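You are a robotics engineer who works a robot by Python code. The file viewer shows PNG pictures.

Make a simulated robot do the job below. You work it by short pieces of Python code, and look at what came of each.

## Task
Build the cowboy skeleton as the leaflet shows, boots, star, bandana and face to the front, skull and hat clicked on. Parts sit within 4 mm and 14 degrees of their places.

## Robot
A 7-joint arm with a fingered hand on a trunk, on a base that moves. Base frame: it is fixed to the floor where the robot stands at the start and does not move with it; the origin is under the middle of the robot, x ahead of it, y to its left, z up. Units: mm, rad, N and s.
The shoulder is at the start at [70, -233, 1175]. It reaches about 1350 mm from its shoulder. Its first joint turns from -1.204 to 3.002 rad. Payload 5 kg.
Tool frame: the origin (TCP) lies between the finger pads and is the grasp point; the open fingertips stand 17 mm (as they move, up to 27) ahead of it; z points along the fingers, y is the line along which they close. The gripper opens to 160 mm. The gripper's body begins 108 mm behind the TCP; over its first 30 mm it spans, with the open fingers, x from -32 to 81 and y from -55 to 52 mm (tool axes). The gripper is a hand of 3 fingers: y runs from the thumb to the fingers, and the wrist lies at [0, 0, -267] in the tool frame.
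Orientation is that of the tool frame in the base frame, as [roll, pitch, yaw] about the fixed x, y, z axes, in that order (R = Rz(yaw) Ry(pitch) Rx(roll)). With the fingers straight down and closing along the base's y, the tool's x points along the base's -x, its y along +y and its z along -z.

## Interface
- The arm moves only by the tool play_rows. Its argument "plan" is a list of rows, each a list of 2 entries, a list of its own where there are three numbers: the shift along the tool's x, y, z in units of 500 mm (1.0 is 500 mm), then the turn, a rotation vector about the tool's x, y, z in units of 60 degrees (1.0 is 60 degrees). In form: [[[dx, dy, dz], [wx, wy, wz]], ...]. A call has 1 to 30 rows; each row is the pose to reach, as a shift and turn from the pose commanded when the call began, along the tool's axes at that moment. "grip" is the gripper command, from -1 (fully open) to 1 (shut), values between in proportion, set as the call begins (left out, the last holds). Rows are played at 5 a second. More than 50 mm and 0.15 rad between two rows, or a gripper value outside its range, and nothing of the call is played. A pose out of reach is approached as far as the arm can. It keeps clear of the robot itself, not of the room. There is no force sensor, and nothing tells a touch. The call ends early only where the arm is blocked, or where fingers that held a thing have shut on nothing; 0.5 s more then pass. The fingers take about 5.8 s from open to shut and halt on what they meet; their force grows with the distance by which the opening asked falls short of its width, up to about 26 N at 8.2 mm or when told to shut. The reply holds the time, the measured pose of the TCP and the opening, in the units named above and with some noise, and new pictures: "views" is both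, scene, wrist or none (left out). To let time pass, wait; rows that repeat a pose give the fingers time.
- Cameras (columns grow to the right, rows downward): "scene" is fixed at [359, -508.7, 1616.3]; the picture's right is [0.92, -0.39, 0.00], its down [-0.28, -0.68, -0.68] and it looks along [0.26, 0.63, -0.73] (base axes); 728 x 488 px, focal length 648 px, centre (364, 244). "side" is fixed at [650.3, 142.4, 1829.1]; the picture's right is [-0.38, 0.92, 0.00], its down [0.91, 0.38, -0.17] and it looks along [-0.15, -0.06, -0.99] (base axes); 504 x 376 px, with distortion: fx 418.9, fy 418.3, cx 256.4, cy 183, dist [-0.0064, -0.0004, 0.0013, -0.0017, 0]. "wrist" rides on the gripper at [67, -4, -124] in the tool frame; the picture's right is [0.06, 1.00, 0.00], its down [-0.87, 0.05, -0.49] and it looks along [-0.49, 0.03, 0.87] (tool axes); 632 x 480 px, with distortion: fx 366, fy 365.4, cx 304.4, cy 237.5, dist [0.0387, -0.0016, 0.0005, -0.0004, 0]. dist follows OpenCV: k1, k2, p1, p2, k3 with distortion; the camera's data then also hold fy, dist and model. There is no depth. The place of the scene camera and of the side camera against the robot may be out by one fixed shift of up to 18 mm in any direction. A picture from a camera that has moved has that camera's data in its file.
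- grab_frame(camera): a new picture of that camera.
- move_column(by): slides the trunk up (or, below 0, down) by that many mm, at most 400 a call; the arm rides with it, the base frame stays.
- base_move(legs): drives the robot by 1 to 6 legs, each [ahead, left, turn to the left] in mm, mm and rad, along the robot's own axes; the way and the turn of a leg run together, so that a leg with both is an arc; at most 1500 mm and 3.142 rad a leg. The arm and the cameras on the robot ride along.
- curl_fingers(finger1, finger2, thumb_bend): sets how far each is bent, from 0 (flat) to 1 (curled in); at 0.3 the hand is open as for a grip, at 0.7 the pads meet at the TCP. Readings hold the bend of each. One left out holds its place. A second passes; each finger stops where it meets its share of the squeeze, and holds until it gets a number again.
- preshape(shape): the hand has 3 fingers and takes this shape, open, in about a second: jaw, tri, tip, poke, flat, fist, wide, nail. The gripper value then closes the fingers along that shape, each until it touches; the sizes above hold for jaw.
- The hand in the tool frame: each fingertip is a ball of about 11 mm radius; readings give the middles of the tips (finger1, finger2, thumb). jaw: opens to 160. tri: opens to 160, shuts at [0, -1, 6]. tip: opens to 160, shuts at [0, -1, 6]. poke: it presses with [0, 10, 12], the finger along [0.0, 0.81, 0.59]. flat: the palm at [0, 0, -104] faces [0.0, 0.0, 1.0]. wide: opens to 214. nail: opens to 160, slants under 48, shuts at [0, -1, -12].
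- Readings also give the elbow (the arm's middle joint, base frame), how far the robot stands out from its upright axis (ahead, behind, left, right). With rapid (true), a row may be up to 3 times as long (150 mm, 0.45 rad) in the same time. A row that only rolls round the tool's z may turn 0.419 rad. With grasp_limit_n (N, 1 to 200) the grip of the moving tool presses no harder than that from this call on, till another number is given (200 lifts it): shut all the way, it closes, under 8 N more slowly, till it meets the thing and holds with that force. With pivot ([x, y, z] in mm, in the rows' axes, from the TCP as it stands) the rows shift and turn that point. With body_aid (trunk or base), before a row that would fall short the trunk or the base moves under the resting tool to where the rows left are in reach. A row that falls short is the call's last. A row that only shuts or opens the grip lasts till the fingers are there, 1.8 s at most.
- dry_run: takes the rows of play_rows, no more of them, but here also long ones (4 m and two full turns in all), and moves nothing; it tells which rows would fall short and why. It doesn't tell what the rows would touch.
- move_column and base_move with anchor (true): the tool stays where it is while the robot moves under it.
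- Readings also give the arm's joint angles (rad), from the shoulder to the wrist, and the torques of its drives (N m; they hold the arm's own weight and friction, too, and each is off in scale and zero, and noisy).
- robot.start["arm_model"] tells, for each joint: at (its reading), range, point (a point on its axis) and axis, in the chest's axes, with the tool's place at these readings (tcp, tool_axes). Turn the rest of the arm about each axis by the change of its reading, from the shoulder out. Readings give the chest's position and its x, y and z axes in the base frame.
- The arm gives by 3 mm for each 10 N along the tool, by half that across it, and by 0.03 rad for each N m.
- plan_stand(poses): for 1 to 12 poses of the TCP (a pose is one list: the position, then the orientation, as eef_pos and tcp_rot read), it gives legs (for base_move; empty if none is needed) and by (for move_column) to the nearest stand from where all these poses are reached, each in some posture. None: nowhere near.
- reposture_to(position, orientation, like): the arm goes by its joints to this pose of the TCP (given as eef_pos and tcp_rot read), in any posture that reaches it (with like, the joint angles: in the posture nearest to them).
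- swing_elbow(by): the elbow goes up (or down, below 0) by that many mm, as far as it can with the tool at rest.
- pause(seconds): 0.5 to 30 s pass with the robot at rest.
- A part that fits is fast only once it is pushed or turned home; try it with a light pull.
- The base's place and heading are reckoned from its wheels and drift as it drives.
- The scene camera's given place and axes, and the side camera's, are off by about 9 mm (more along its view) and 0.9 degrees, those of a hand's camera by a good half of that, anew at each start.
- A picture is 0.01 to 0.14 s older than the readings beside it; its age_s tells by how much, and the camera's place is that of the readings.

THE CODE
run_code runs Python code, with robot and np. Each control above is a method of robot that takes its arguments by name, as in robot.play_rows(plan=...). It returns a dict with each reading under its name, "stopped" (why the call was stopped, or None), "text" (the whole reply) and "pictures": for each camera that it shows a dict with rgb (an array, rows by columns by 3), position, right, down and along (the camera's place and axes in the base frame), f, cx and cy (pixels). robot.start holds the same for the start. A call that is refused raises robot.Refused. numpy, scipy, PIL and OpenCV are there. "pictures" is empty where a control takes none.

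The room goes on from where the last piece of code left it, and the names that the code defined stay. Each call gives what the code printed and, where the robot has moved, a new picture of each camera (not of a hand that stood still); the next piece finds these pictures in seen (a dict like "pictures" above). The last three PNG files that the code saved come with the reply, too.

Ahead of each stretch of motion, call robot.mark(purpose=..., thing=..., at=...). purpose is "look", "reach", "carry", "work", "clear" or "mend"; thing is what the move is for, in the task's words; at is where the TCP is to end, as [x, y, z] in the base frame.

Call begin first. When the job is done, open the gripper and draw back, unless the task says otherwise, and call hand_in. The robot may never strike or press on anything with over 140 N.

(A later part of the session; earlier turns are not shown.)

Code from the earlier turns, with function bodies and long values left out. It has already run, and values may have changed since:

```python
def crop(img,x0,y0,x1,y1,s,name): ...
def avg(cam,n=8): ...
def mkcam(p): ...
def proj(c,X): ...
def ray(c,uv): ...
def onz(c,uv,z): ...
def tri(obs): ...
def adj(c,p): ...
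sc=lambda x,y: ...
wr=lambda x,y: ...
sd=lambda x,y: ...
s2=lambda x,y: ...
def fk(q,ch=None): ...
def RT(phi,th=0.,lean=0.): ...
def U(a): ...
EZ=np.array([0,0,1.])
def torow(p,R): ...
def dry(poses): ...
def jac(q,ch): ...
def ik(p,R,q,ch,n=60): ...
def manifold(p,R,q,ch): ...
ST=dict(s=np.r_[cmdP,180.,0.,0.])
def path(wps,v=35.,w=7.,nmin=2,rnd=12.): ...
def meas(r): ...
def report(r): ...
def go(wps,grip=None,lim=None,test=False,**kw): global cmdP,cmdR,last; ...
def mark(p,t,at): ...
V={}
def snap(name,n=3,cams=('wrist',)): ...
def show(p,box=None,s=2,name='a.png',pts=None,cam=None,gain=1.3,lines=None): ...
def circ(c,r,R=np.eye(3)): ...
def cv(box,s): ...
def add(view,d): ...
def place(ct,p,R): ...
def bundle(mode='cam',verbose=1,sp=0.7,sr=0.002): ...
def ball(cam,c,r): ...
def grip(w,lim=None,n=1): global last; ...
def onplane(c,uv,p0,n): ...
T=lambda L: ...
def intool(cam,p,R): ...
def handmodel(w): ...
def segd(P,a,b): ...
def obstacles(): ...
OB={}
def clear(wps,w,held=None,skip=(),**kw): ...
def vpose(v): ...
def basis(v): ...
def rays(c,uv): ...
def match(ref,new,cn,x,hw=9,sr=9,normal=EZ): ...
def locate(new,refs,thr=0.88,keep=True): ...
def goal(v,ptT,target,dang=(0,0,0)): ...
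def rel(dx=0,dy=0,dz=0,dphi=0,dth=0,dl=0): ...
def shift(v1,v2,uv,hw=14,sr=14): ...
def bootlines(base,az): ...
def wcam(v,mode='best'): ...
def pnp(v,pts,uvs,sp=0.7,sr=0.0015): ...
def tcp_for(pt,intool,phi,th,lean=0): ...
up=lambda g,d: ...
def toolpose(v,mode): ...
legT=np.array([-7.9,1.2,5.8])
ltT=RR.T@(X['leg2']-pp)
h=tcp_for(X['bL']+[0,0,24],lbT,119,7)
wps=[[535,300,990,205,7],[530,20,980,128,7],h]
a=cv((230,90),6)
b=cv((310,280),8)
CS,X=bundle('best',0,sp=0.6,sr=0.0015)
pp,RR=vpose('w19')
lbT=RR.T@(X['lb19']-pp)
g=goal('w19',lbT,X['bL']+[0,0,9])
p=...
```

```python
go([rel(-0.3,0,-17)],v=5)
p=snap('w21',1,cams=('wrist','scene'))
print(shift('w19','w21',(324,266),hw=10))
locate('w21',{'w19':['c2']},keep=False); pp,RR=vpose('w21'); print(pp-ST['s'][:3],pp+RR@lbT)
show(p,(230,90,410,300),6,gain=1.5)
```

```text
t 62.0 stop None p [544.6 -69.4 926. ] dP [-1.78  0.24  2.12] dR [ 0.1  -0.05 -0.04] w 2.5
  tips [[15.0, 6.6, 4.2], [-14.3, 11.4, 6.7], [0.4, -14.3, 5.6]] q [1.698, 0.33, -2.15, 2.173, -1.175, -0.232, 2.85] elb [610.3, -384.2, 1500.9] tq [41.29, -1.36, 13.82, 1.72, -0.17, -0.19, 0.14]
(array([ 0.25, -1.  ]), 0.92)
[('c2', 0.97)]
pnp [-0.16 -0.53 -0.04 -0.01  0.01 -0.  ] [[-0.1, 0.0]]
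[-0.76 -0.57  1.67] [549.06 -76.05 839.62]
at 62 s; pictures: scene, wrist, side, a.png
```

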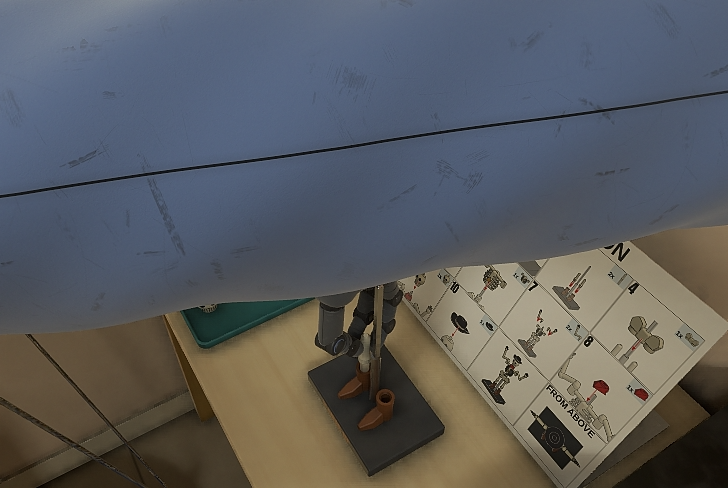

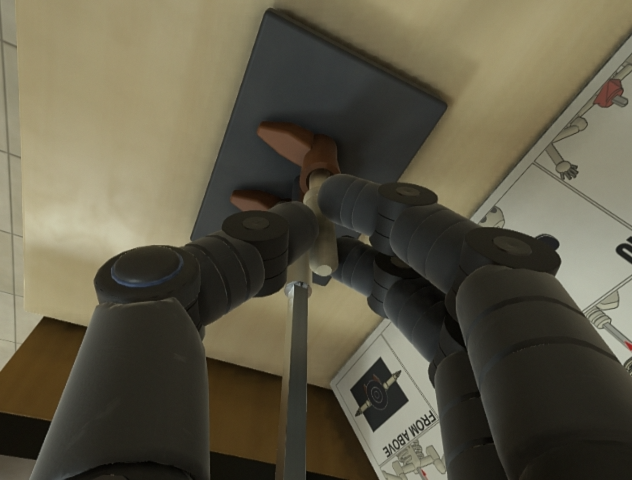

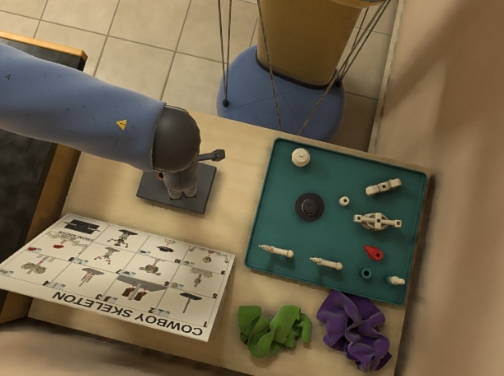

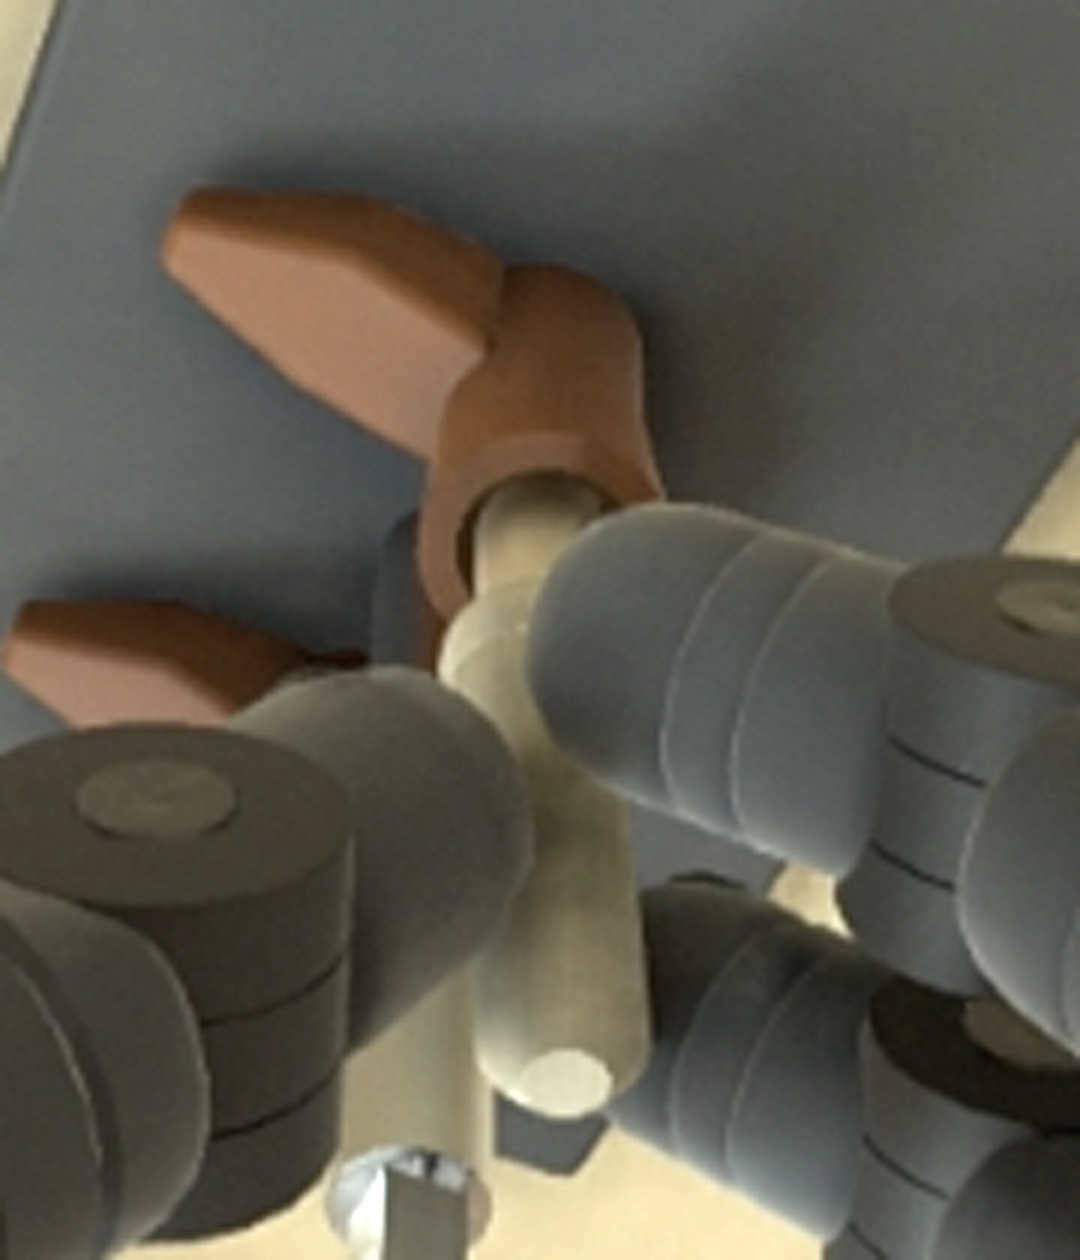

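```python
go([rel(0,0,-1.5)],v=4)
mark('clear','leg',rel(-5,20,40))
grip(26)
p=snap('w22',1,cams=('wrist','scene'))
locate('w22',{'w19':['c2']})
print(shift('w21','w22',(324,269),hw=8))
show(p,(230,90,410,320),6,gain=1.3)
show(V['w22_S'],(310,280,420,420),8,'b.png',gain=1.5)
```

```text
t 62.5 stop None p [544.9 -69.  925.3] dP [-1.48  0.64  2.92] dR [ 0.1  -0.05 -0.16] w 2.5
  tips [[15.0, 6.6, 4.2], [-14.3, 11.4, 6.7], [0.4, -14.3, 5.6]] q [1.696, 0.328, -2.15, 2.171, -1.175, -0.234, 2.85] elb [608.9, -384.7, 1495.6] tq [41.62, -1.58, 14.34, 2.04, -0.29, -0.27, 0.2]
t 63.8 stop None p [543.8 -69.5 924.9] dP [-2.58  0.14  2.52] dR [ 0.1  -0.05 -0.16] w 25.8
  tips [[15.3, 24.2, 6.2], [-15.5, 23.1, 5.7], [0.0, -24.7, 4.7]] q [1.696, 0.328, -2.15, 2.171, -1.175, -0.234, 2.85] elb [606.8, -383.5, 1495.2] tq [41.82, -1.18, 13.88, 2.34, -0.18, -0.11, 0.17]
  bend [0.64, 0.64, 0.63]
[('c2', 0.97)]
pnp [-0.14 -0.31 -0.05 -0.01  0.   -0.  ] [[-0.1, 0.0]]
(array([-2.75, -4.25]), 0.97)
at 64 s; pictures: scene, wrist, side, a.png, b.png
```

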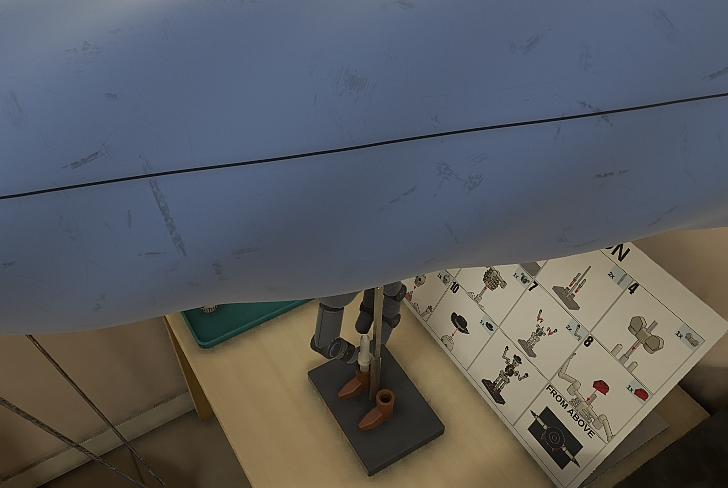

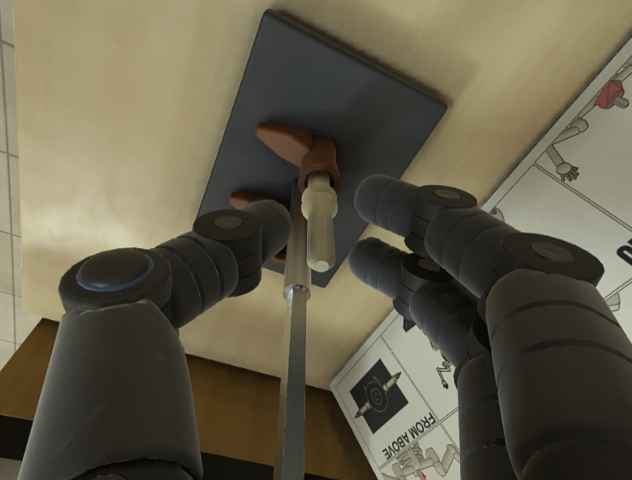

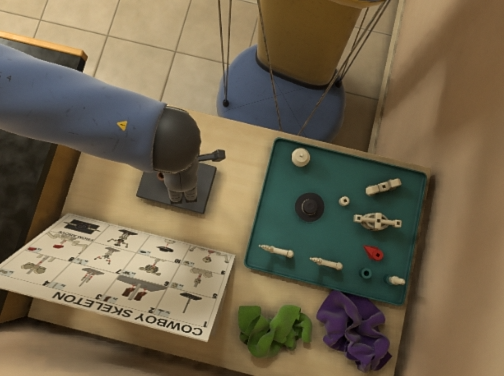

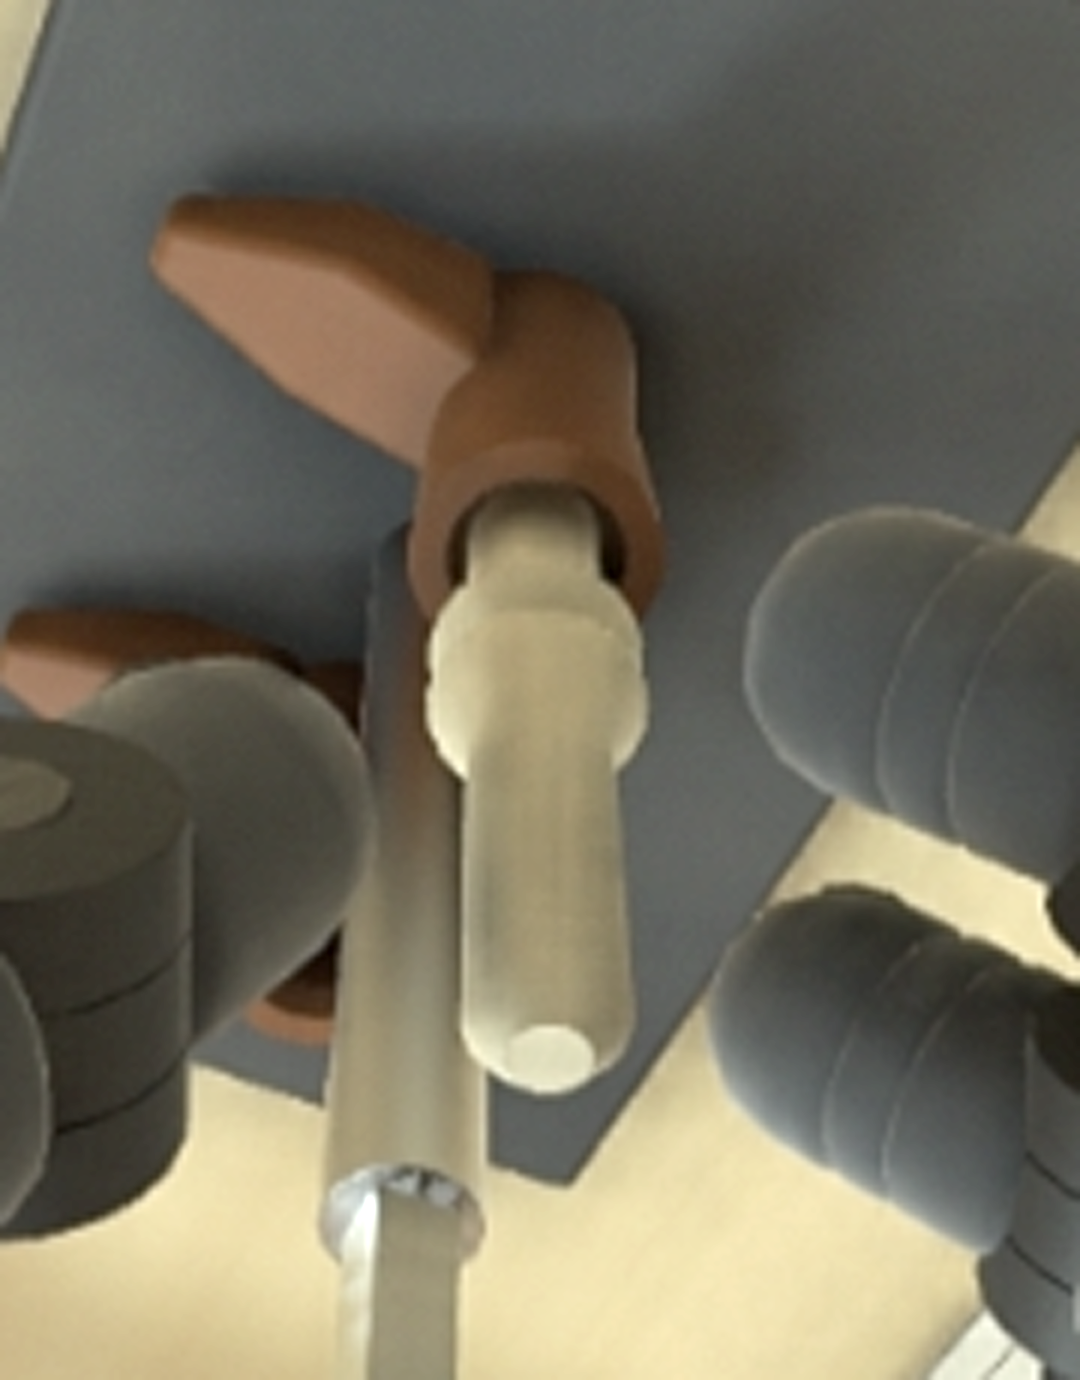

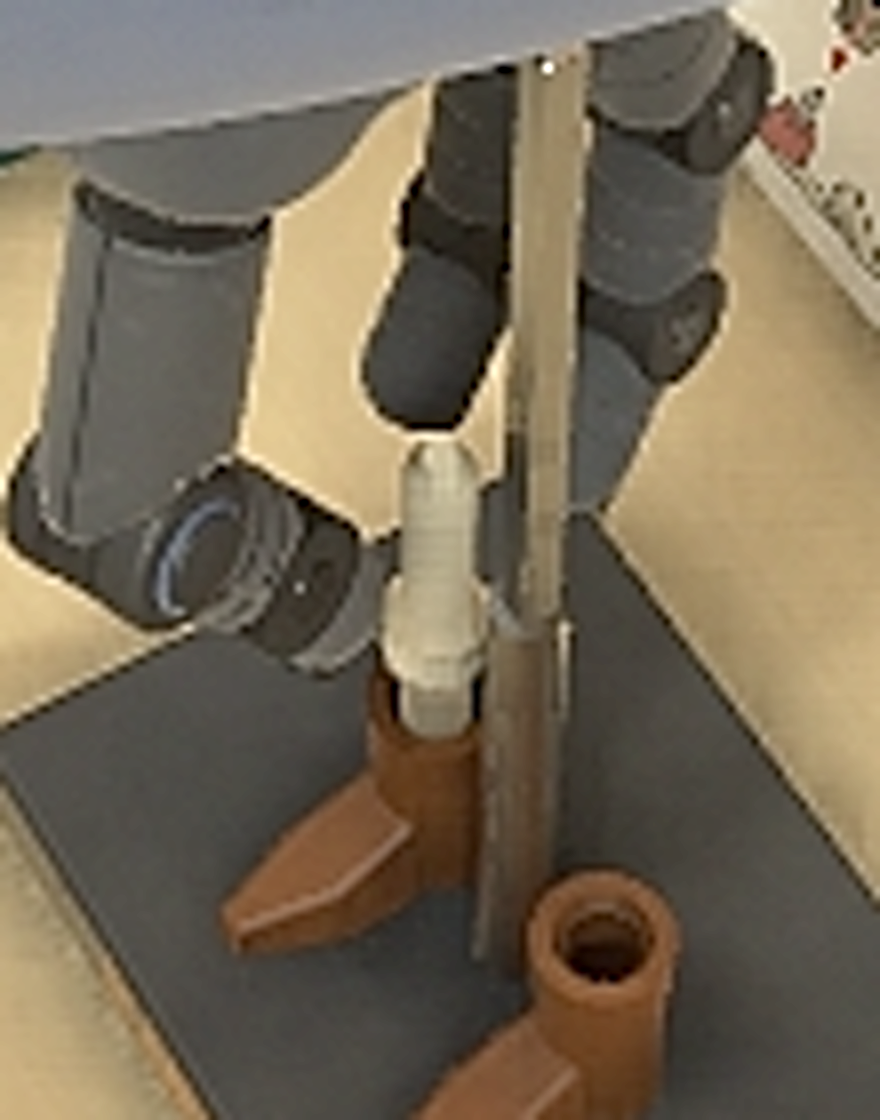

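```python
add('w22',dict(legL=cv((230,90),6)(551,1058),step=cv((230,90),6)(403,1222))); add('S',dict(legL=cv((310,280),8)(440,452)))
CS,X=bundle('best',0,sp=0.6,sr=0.0015); print(X['legL'],X['step'],X['bL'],X['leg1'])
r15=V['w15']['r']; ch=np.array(r15['chest position']); q15=np.array(r15['joint angles']); pts=fk(q15,ch)[2]; print(r15['stands out'],pts[4],pts[5])
g=tcp_for(X['leg1']-[0,0,15],legT,275,7)
q,e,pts=ik(g[:3],RT(*g[3:]),q15,ch); wd=[(np.array([571,540,0])-pt)@U(98.6) for pt in pts[4:6]]; print(q,wd)
wps=[rel(-2,5,34),[533,-20,975,127,7],[545,220,975,205,7],up(g,70),up(g,42)]
OB['legL']=(X['bL'],X['legL']-4*EZ,6)
clear(wps,26,v=30,rnd=12)
r=go(wps+[g],test=True,v=30)
if 'every row' in r['text'] and min(wd)>95:
    mark('reach','leg',g)
    go(wps,v=30,rnd=12)
    p=snap('w23',1)
    show(p,None,2.5,cam=wcam('w23'),lines=[circ(X[n],3) for n in ('leg1','band','ribm','ribc','ribp')],gain=1.2)
```

```text
best cost 42.99428065105485
[548.74 -75.49 935.41] [ 553.14 -102.02  926.26] [549.43 -75.36 863.75] [571.26 458.53 904.17]
[681.0, 280.0, 456.0, 320.0] [ 545.47  358.88 1296.58] [ 553.41  367.71 1203.04]
[ 1.66 -0.45 -2.16  1.34 -0.85  0.19  0.2 ] [np.float64(135.08895770585218), np.float64(121.34486440566226)]
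{'rod': (np.float64(2.6), 0.0, [-45.0, 5.0, -127.0]), 'post': (np.float64(16.7), 0.0, [0.0, -25.0, 5.0]), 'legL': (np.float64(7.0), 0.0, [0.0, -25.0, 5.0])}
29 rows
every row is in reach
fingertips at the last pose, as now bent (base frame): [[551.0, 434.0, 886.0], [549.0, 464.0, 890.0], [598.0, 453.0, 889.0]]
t 70.5 stop None p [572.8 449.9 935.7] dP [-0.1  -0.52  1.34] dR [ 0.12 -0.19 -0.45] w 26.4
  tips [[15.3, 24.2, 6.2], [-14.5, 23.1, 7.4], [0.0, -24.7, 4.7]] q [1.616, -0.386, -1.983, 1.363, -1.035, 0.105, 0.129] elb [577.1, 9.2, 1462.5] tq [41.62, 0.3, 17.68, -3.04, 0.63, -0.04, 0.26]
at 71 s; pictures: scene, wrist, side, a.png
```

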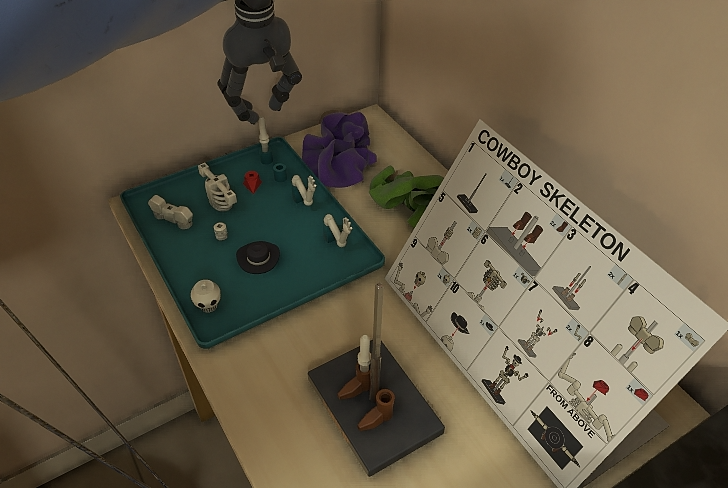

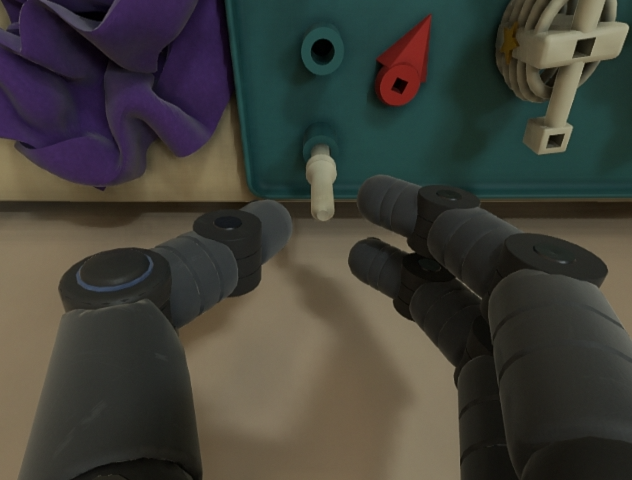

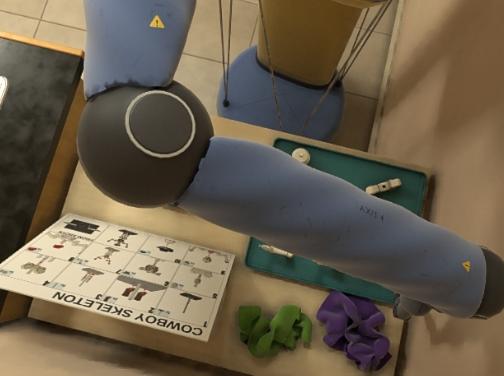

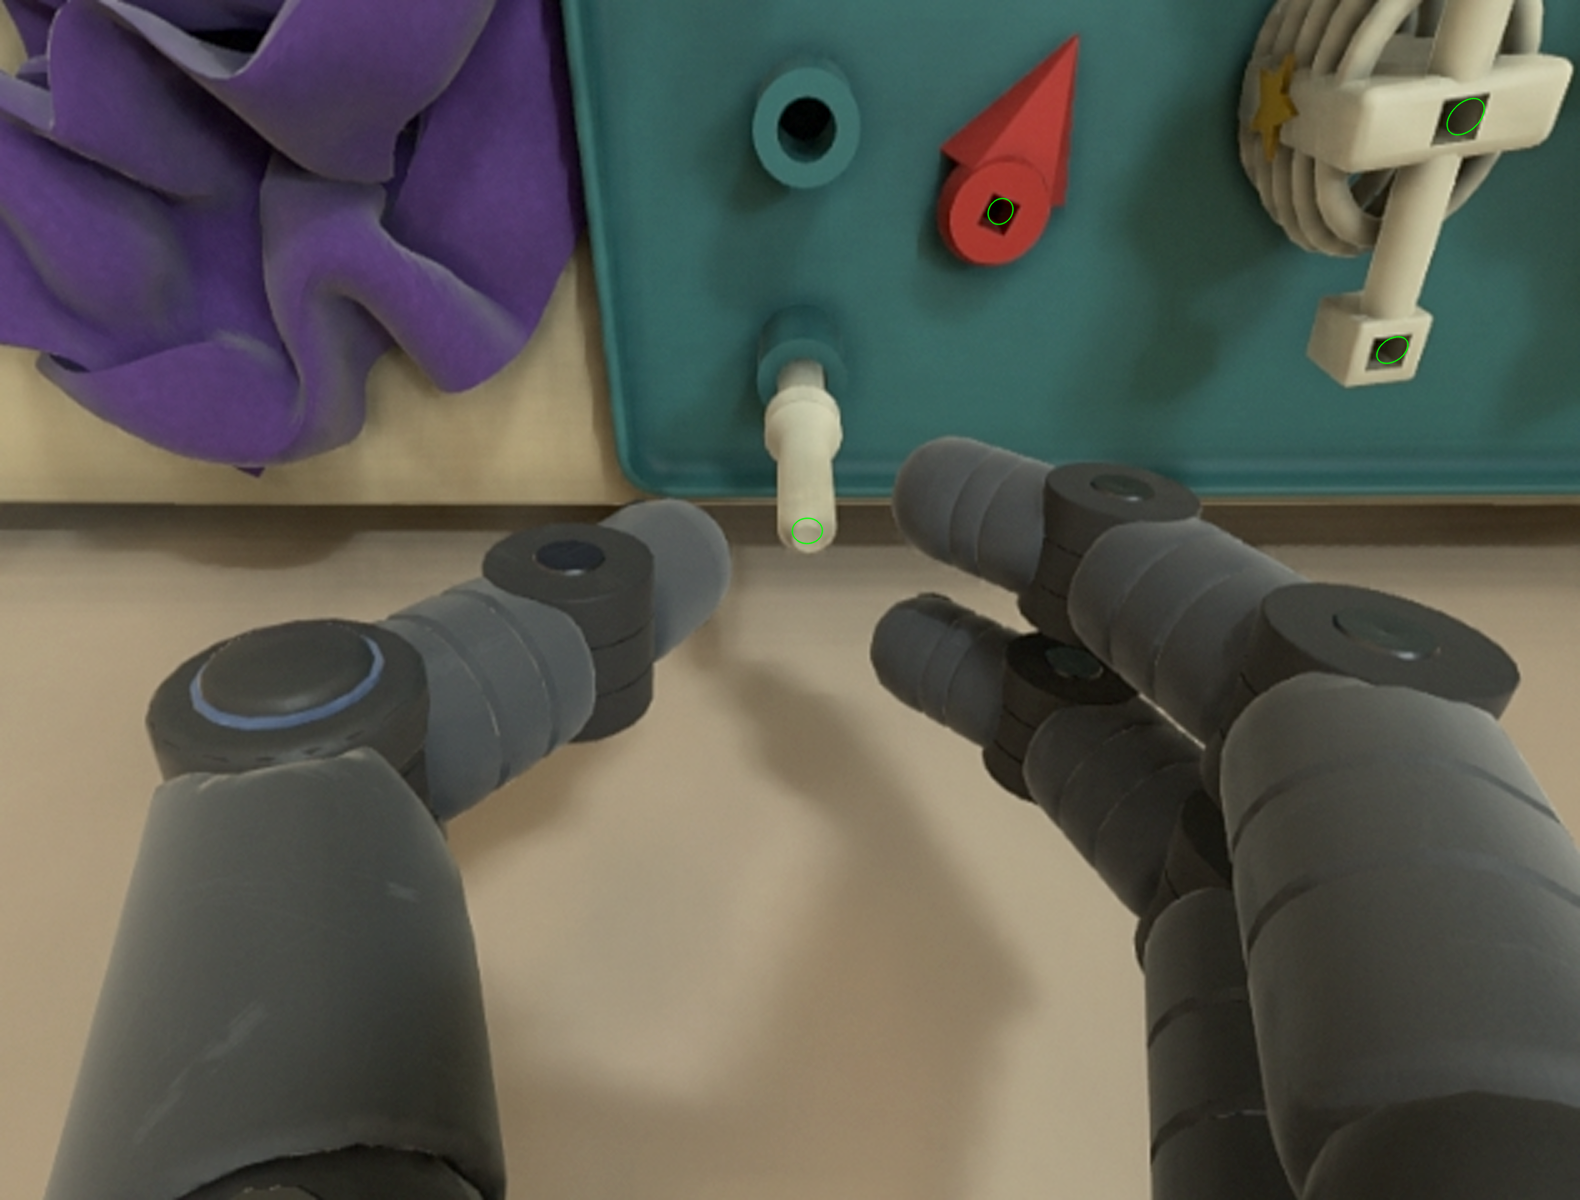

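```python
a=cv((0,0),2.5)
add('w23',dict(leg1=a(808,537),band=a(999,214),bandtip=a(1078,33),ribp=a(1390,352),ribc=a(1461,118)))
CS,X=bundle('best',0,sp=0.6,sr=0.0015); print(X['leg1'],X['knee1'],vpose('w23')[0]-ST['s'][:3])
legT=np.array([-7.5,1.0,5.8])
g=goal('w23',legT,X['leg1']-[0,0,15]); print(g)
go([g],v=12)
p=snap('w24',1)
locate('w24',{'w23':['band','ribp','bandtip']})
pp,RR=vpose('w24'); e=RR.T@(X['leg1']-[0,0,15]-pp); print(e)
if np.linalg.norm(e[:2]-legT[:2])<1.3:
    grip(0,6)
    p=snap('w25',1)
    show(V['w25'],(230,120,410,300),5,'b.png',cam=CS['w24'],lines=[circ(X['leg1'],3),circ(X['knee1'],9)],gain=1.2)
show(V['w24'],(230,120,410,300),5,cam=CS['w24'],lines=[circ(X['leg1'],3),circ(X['knee1'],9)],gain=1.2)
```

```text
best cost 44.82884728430625
[570.79 458.81 905.04] [572.08 459.3  855.3 ] [ 0.17 -0.52  1.69]
[572.24 451.28 893.19 275.     7.     0.  ]
t 72.1 stop None p [572.  451.2 894.8] dP [-0.24 -0.08  1.61] dR [ 0.12 -0.14 -0.45] w 26.4
  tips [[15.3, 24.2, 6.2], [-14.5, 23.1, 7.4], [0.0, -24.7, 4.7]] q [1.534, -0.386, -1.979, 1.316, -1.056, 0.049, 0.077] elb [576.1, 8.2, 1412.9] tq [41.23, -1.82, 17.15, -0.8, 0.64, -0.16, 0.23]
[('band', 1.0), ('ribp', 0.99), ('bandtip', 0.99)]
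pnp [ 0.15 -0.24 -0.25  0.01 -0.01  0.02] [[-0.1, 0.0], [0.0, -0.1], [0.0, 0.1]]
[-7.28  1.16  5.34]
t 73.8 stop None p [572.1 451.3 894.7] dP [-0.14  0.02  1.51] dR [ 0.12 -0.14 -0.45] w 3.7
  tips [[14.8, 7.3, 4.6], [-15.4, 11.0, 6.6], [-0.4, -15.1, 3.5]] q [1.534, -0.386, -1.979, 1.316, -1.056, 0.049, 0.077] elb [576.1, 8.2, 1412.9] tq [41.63, -2.17, 17.49, -1.83, 0.55, -0.09, 0.13]
  bend [0.71, 0.69, 0.68]
at 74 s; pictures: scene, wrist, side, b.png, a.png
```

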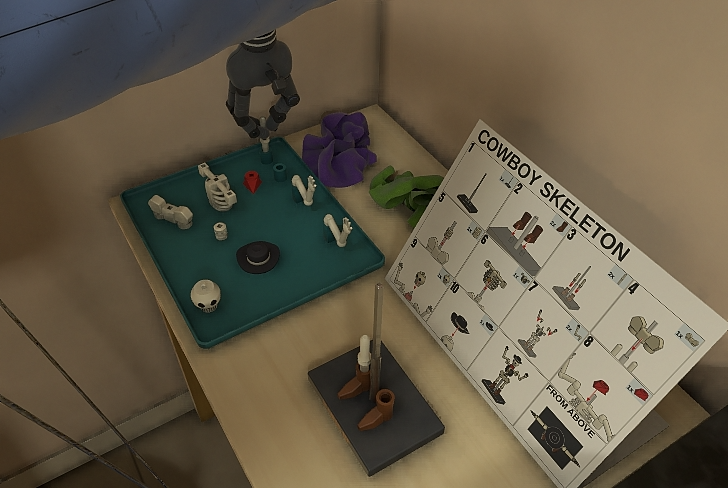

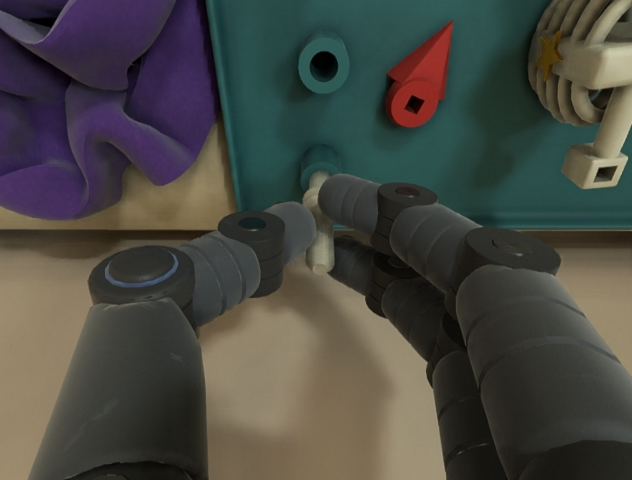

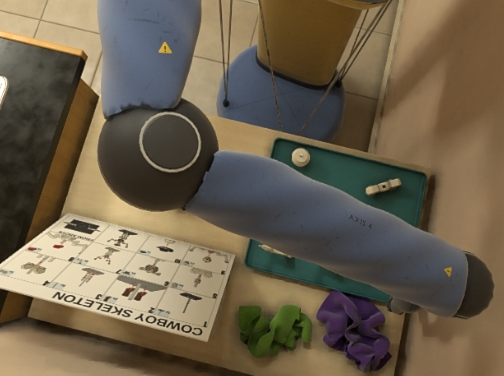

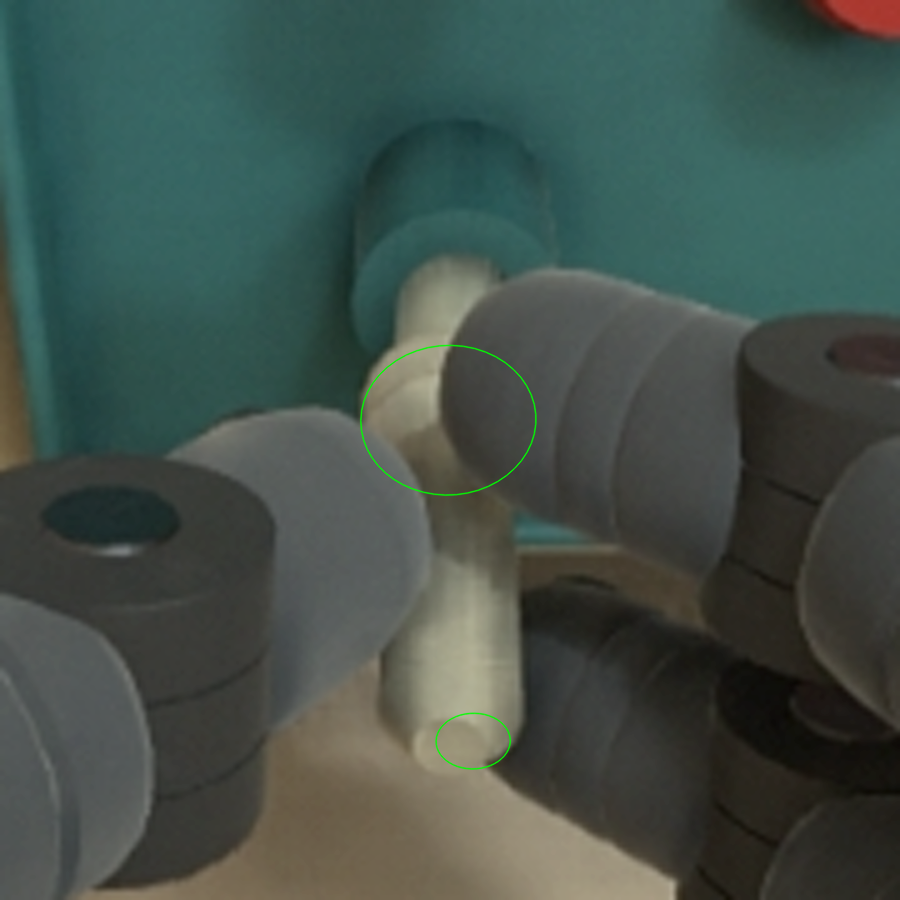

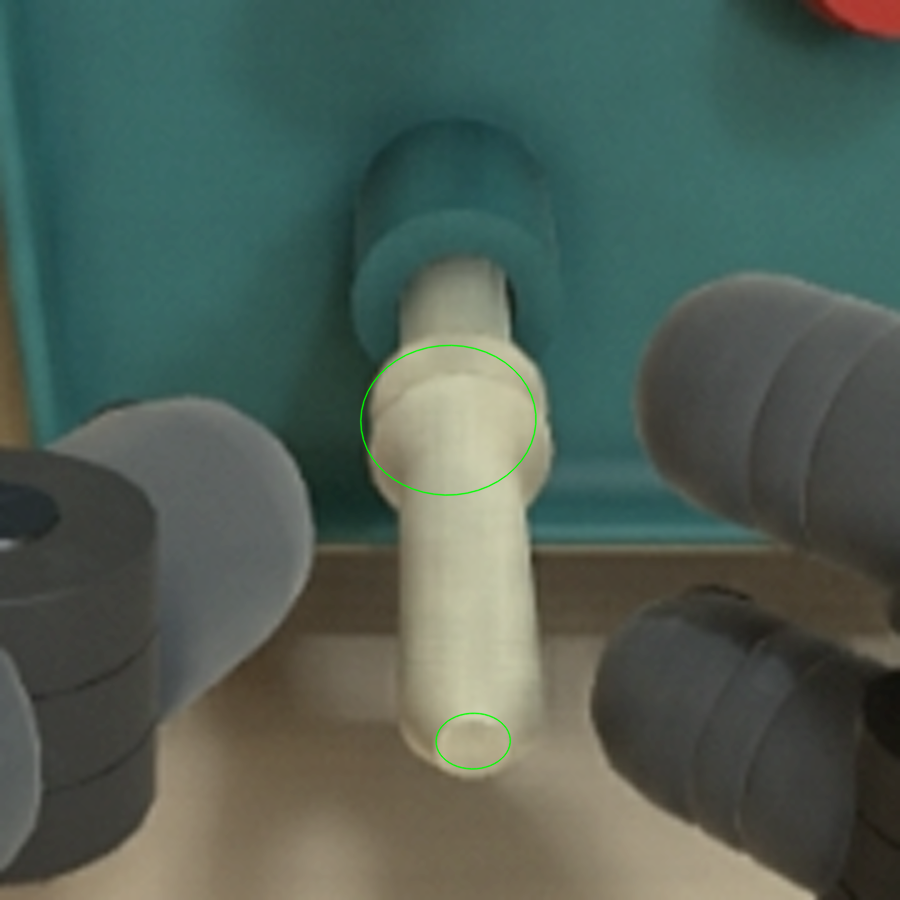

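```python
pp,RR=vpose('w24'); ltT=RR.T@(X['leg1']-pp)+[0,-1.4,0]; lbT=RR.T@(X['leg1']-98*EZ-pp)
h=tcp_for(X['bR']+[0,0,27],lbT,299,7)
mark('carry','leg',up(h,-54))
wps=[[560,420,985,275,7],[450,0,985,275,7],[448,-150,982,285,7],[545,-190,980,299,7],h]
clear([rel(0,0,42)]+wps,2,v=28,rnd=15)
r=go([rel(0,0,42)]+wps+[up(h,-54)],test=True,v=28,rnd=15)
if 'every row' in r['text']:
    go([rel(0,0,42)],v=10)
    go(wps,v=32,rnd=15)
    p=snap('w26',2,cams=('wrist','scene','side'))
    locate('w26',{'w5':['c4'],'w8':['bR']},keep=False)
    pp,RR=vpose('w26')
    show(p,(230,90,410,300),6,cam=CS['w26'],lines=[circ(pp+RR@ltT,3),circ(pp+RR@lbT,6),circ(X['bR'],12)],gain=1.5)
    show(V['w26_D'],(120,130,230,225),10,'b.png',cam=CS['D'],lines=[circ(pp+RR@ltT,3),circ(pp+RR@lbT,6)],gain=1.5)
```

```text
{'rod': (np.float64(10.6), 0.99, [-15.0, 12.0, 6.0])}
35 rows
every row is in reach
fingertips at the last pose, as now bent (base frame): [[561.0, -150.0, 917.0], [543.0, -125.0, 919.0], [573.0, -126.0, 920.0]]
t 75.7 stop None p [571.9 452.  937.2] dP [-0.34  0.72  2.01] dR [ 0.12 -0.14 -0.45] w 2.5
  tips [[14.8, 7.3, 4.6], [-15.4, 11.0, 6.6], [-0.3, -14.1, 5.8]] q [1.581, -0.372, -1.93, 1.354, -1.094, 0.068, 0.098] elb [579.2, 3.3, 1441.3] tq [42.07, 0.15, 17.49, -2.42, 0.62, 0.03, 0.03]
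t 82.4 stop None p [ 559.3 -132.9  977.7] dP [-1.66  0.72  1.76] dR [ 0.14 -0.03  0.03] w 2.5
  tips [[14.8, 7.3, 4.6], [-15.4, 11.0, 6.6], [-0.3, -14.1, 5.8]] q [1.74, 0.67, -2.072, 2.208, -1.073, -0.056, -0.607] elb [529.7, -555.0, 1509.7] tq [39.43, -3.71, 15.87, 2.17, 0.44, -0.1, 0.13]
[('c4', 0.98), ('bR', 0.85)]
pnp [ 0.02 -0.85 -0.05 -0.03 -0.    0.01] [[0.1, -0.1]]
at 82 s; pictures: scene, wrist, side, a.png, b.png
```

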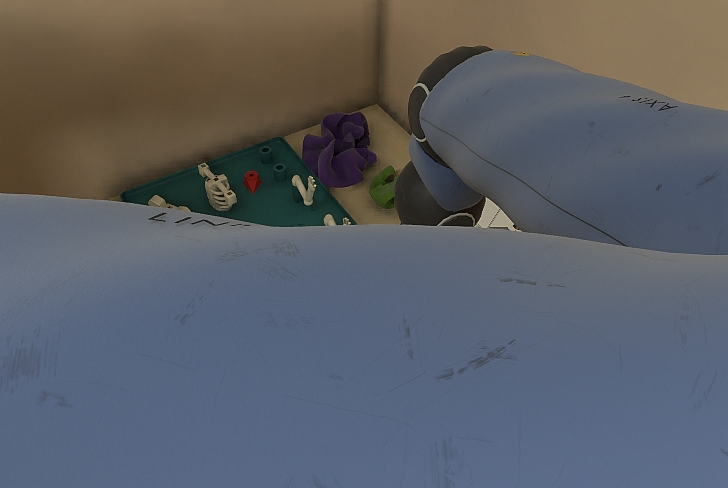

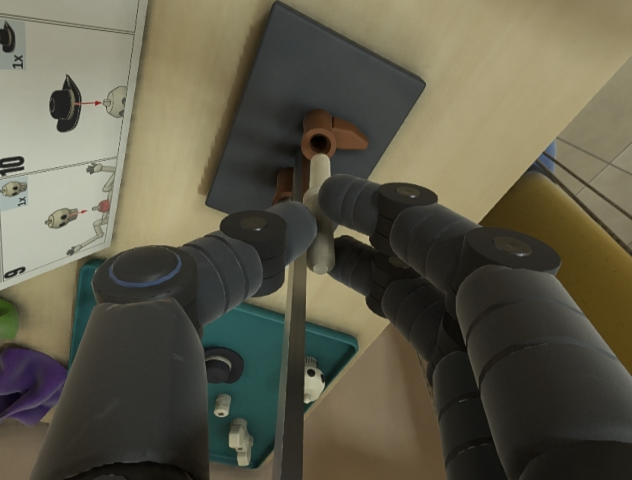

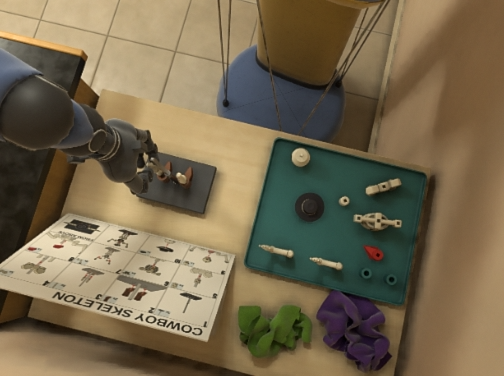

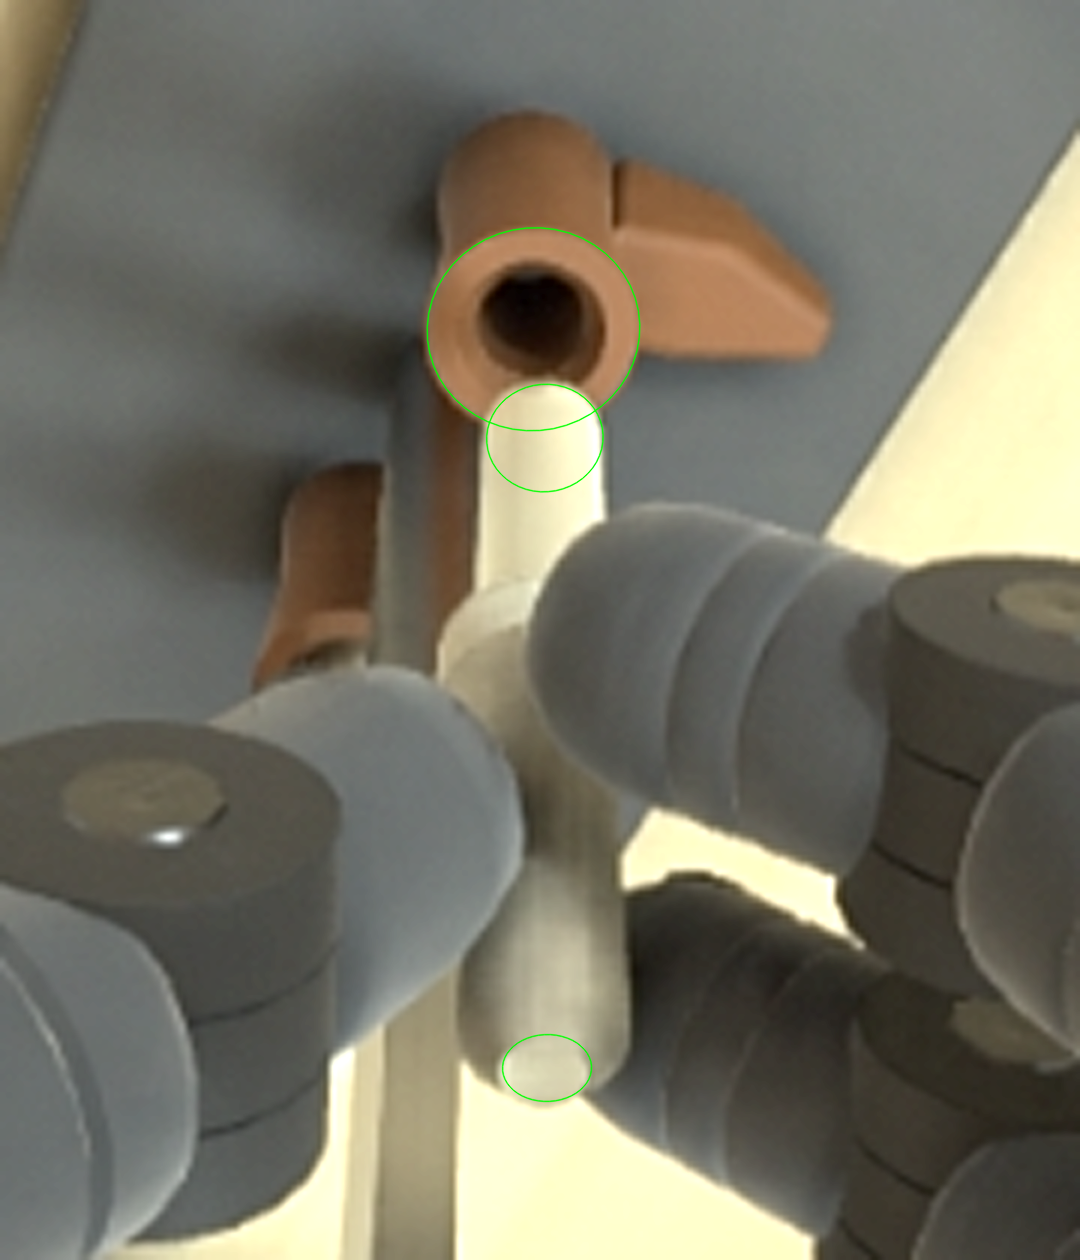

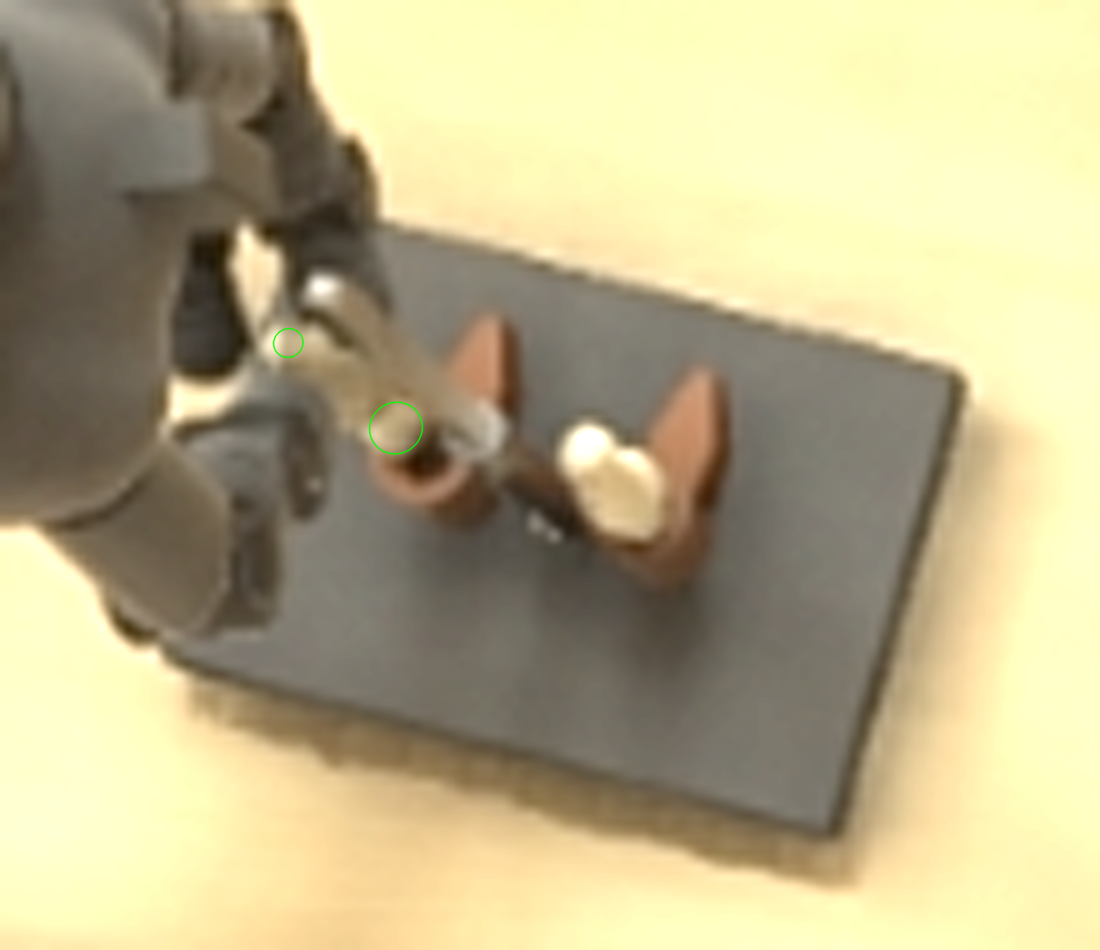

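```python
lbT=lbT+[0.3,-0.1,0]
g=goal('w26',lbT,X['bR']+[0,0,9],(0,0,0.8)); print(g-ST['s'])
go([up(g,5),g,up(g,-16)],v=6,rnd=2)
p=snap('w27',1); sh=shift('w26','w27',(321,266),hw=10); print(sh)
if np.abs(sh[0]).max()<1.6:
    go([rel(0,0,-18)],v=5)
    p=snap('w28',1); print(shift('w26','w28',(321,266),hw=10))
show(p,(230,90,410,300),6,gain=1.5)
```

```text
[ -0.52  -0.06 -18.33   0.     0.     0.8 ]
t 84.4 stop None p [ 560.4 -134.8  943.2] dP [-0.04 -1.13  1.59] dR [0.03 0.17 0.23] w 2.5
  tips [[14.8, 7.3, 4.6], [-15.4, 11.0, 6.6], [-0.3, -14.1, 5.8]] q [1.684, 0.668, -2.086, 2.183, -1.045, -0.117, -0.639] elb [528.5, -553.9, 1482.9] tq [39.77, -1.84, 15.93, 2.23, 0.5, -0.06, 0.15]
(array([0., 0.]), 1.0)
t 85.9 stop None p [ 558.6 -134.3  924.8] dP [-1.84 -0.63  1.19] dR [0.03 0.17 0.23] w 2.5
  tips [[14.8, 7.3, 4.6], [-15.4, 11.0, 6.6], [-0.3, -14.1, 5.8]] q [1.658, 0.66, -2.103, 2.162, -1.023, -0.141, -0.658] elb [534.4, -551.3, 1471.7] tq [40.12, -2.28, 15.55, 3.21, 0.54, -0.09, 0.22]
(array([ 1.75, -5.5 ]), 0.76)
at 86 s; pictures: scene, wrist, side, a.png
```

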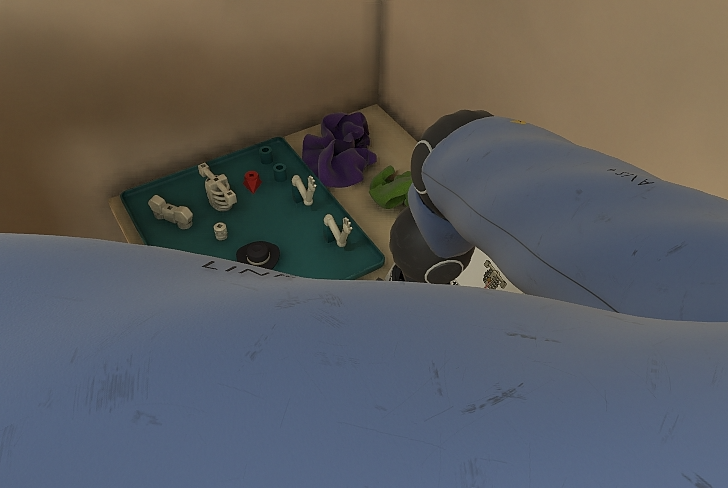

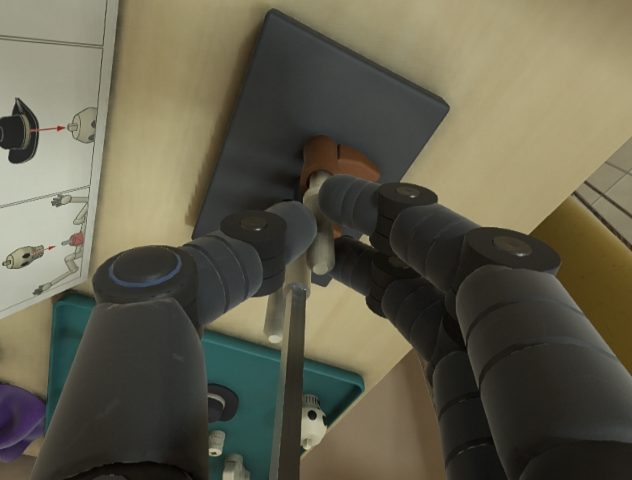

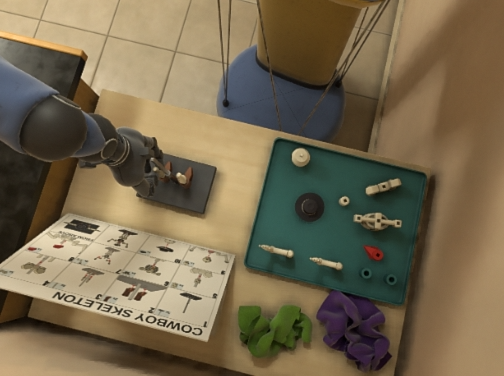

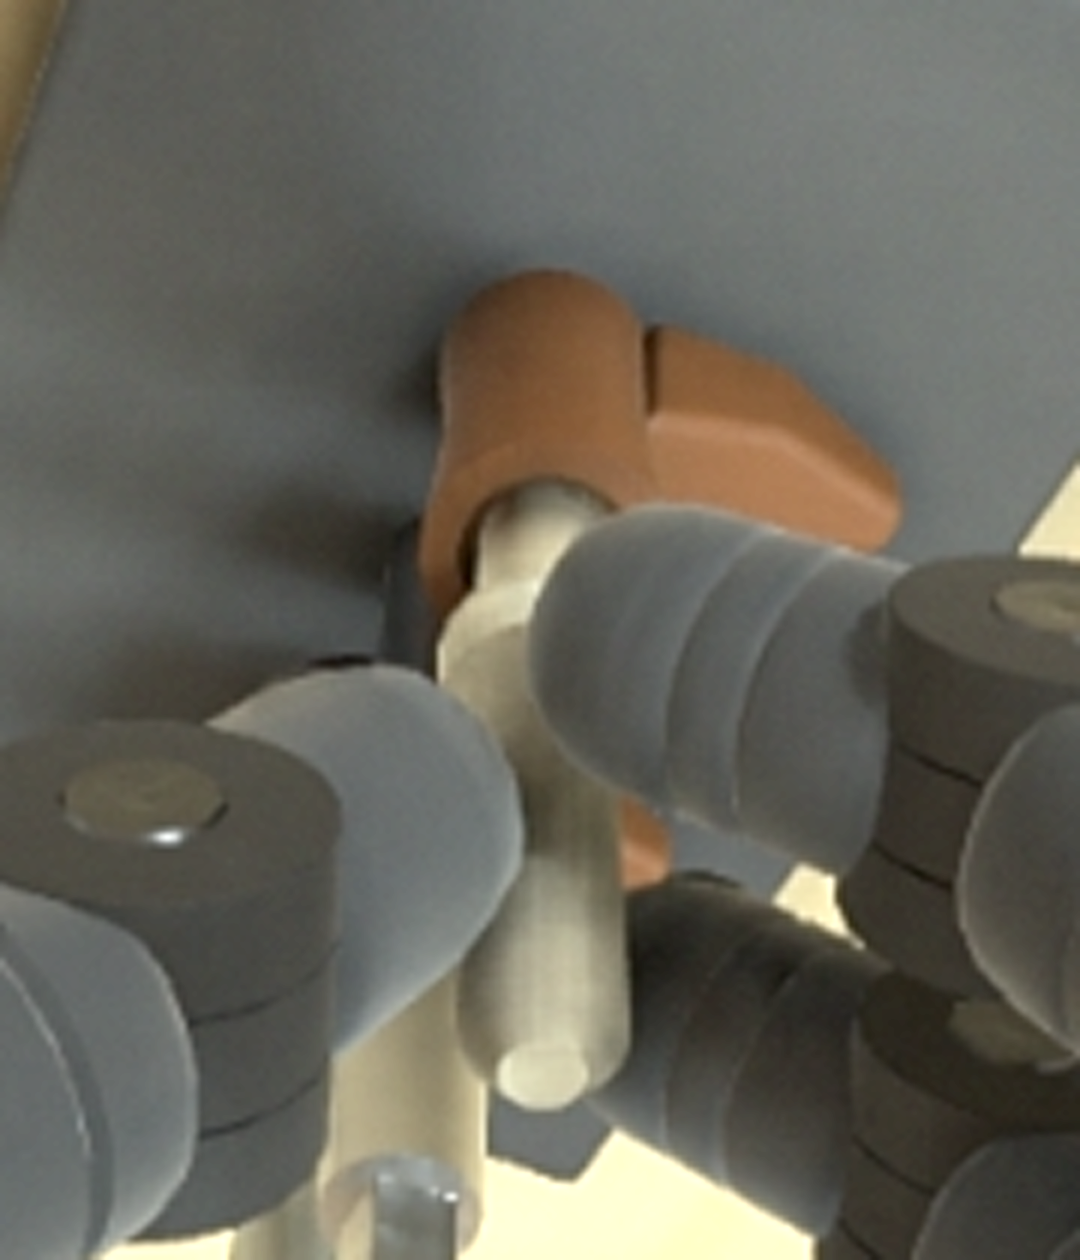

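```python
mark('clear','leg',rel(5,-20,40))
grip(26)
p=snap('w29',1,cams=('wrist','side'))
locate('w29',{'w26':['c4','spine']})
show(p,(230,90,410,360),5,gain=1.3)
show(V['w4'],(345,100,465,175),12,'b.png',gain=1.15)
show(V['W0'],(262,122,350,196),14,'c.png',gain=1.15)
```

```text
t 87.4 stop None p [ 558.9 -134.4  925. ] dP [-1.54 -0.73  1.39] dR [ 0.14 -0.03  0.2 ] w 25.1
  tips [[14.7, 22.9, 6.5], [-14.8, 22.5, 5.8], [0.0, -24.4, 4.8]] q [1.658, 0.66, -2.103, 2.162, -1.023, -0.141, -0.658] elb [534.4, -551.3, 1471.7] tq [39.45, -2.25, 15.65, 3.09, 0.54, 0.02, 0.11]
  bend [0.64, 0.64, 0.64]
[('c4', 0.99), ('spine', 0.98)]
pnp [ 0.35 -0.28  0.01 -0.01 -0.01 -0.05] [[0.1, -0.0], [-0.2, -0.0]]
at 87 s; pictures: scene, wrist, side, a.png, b.png, c.png
```

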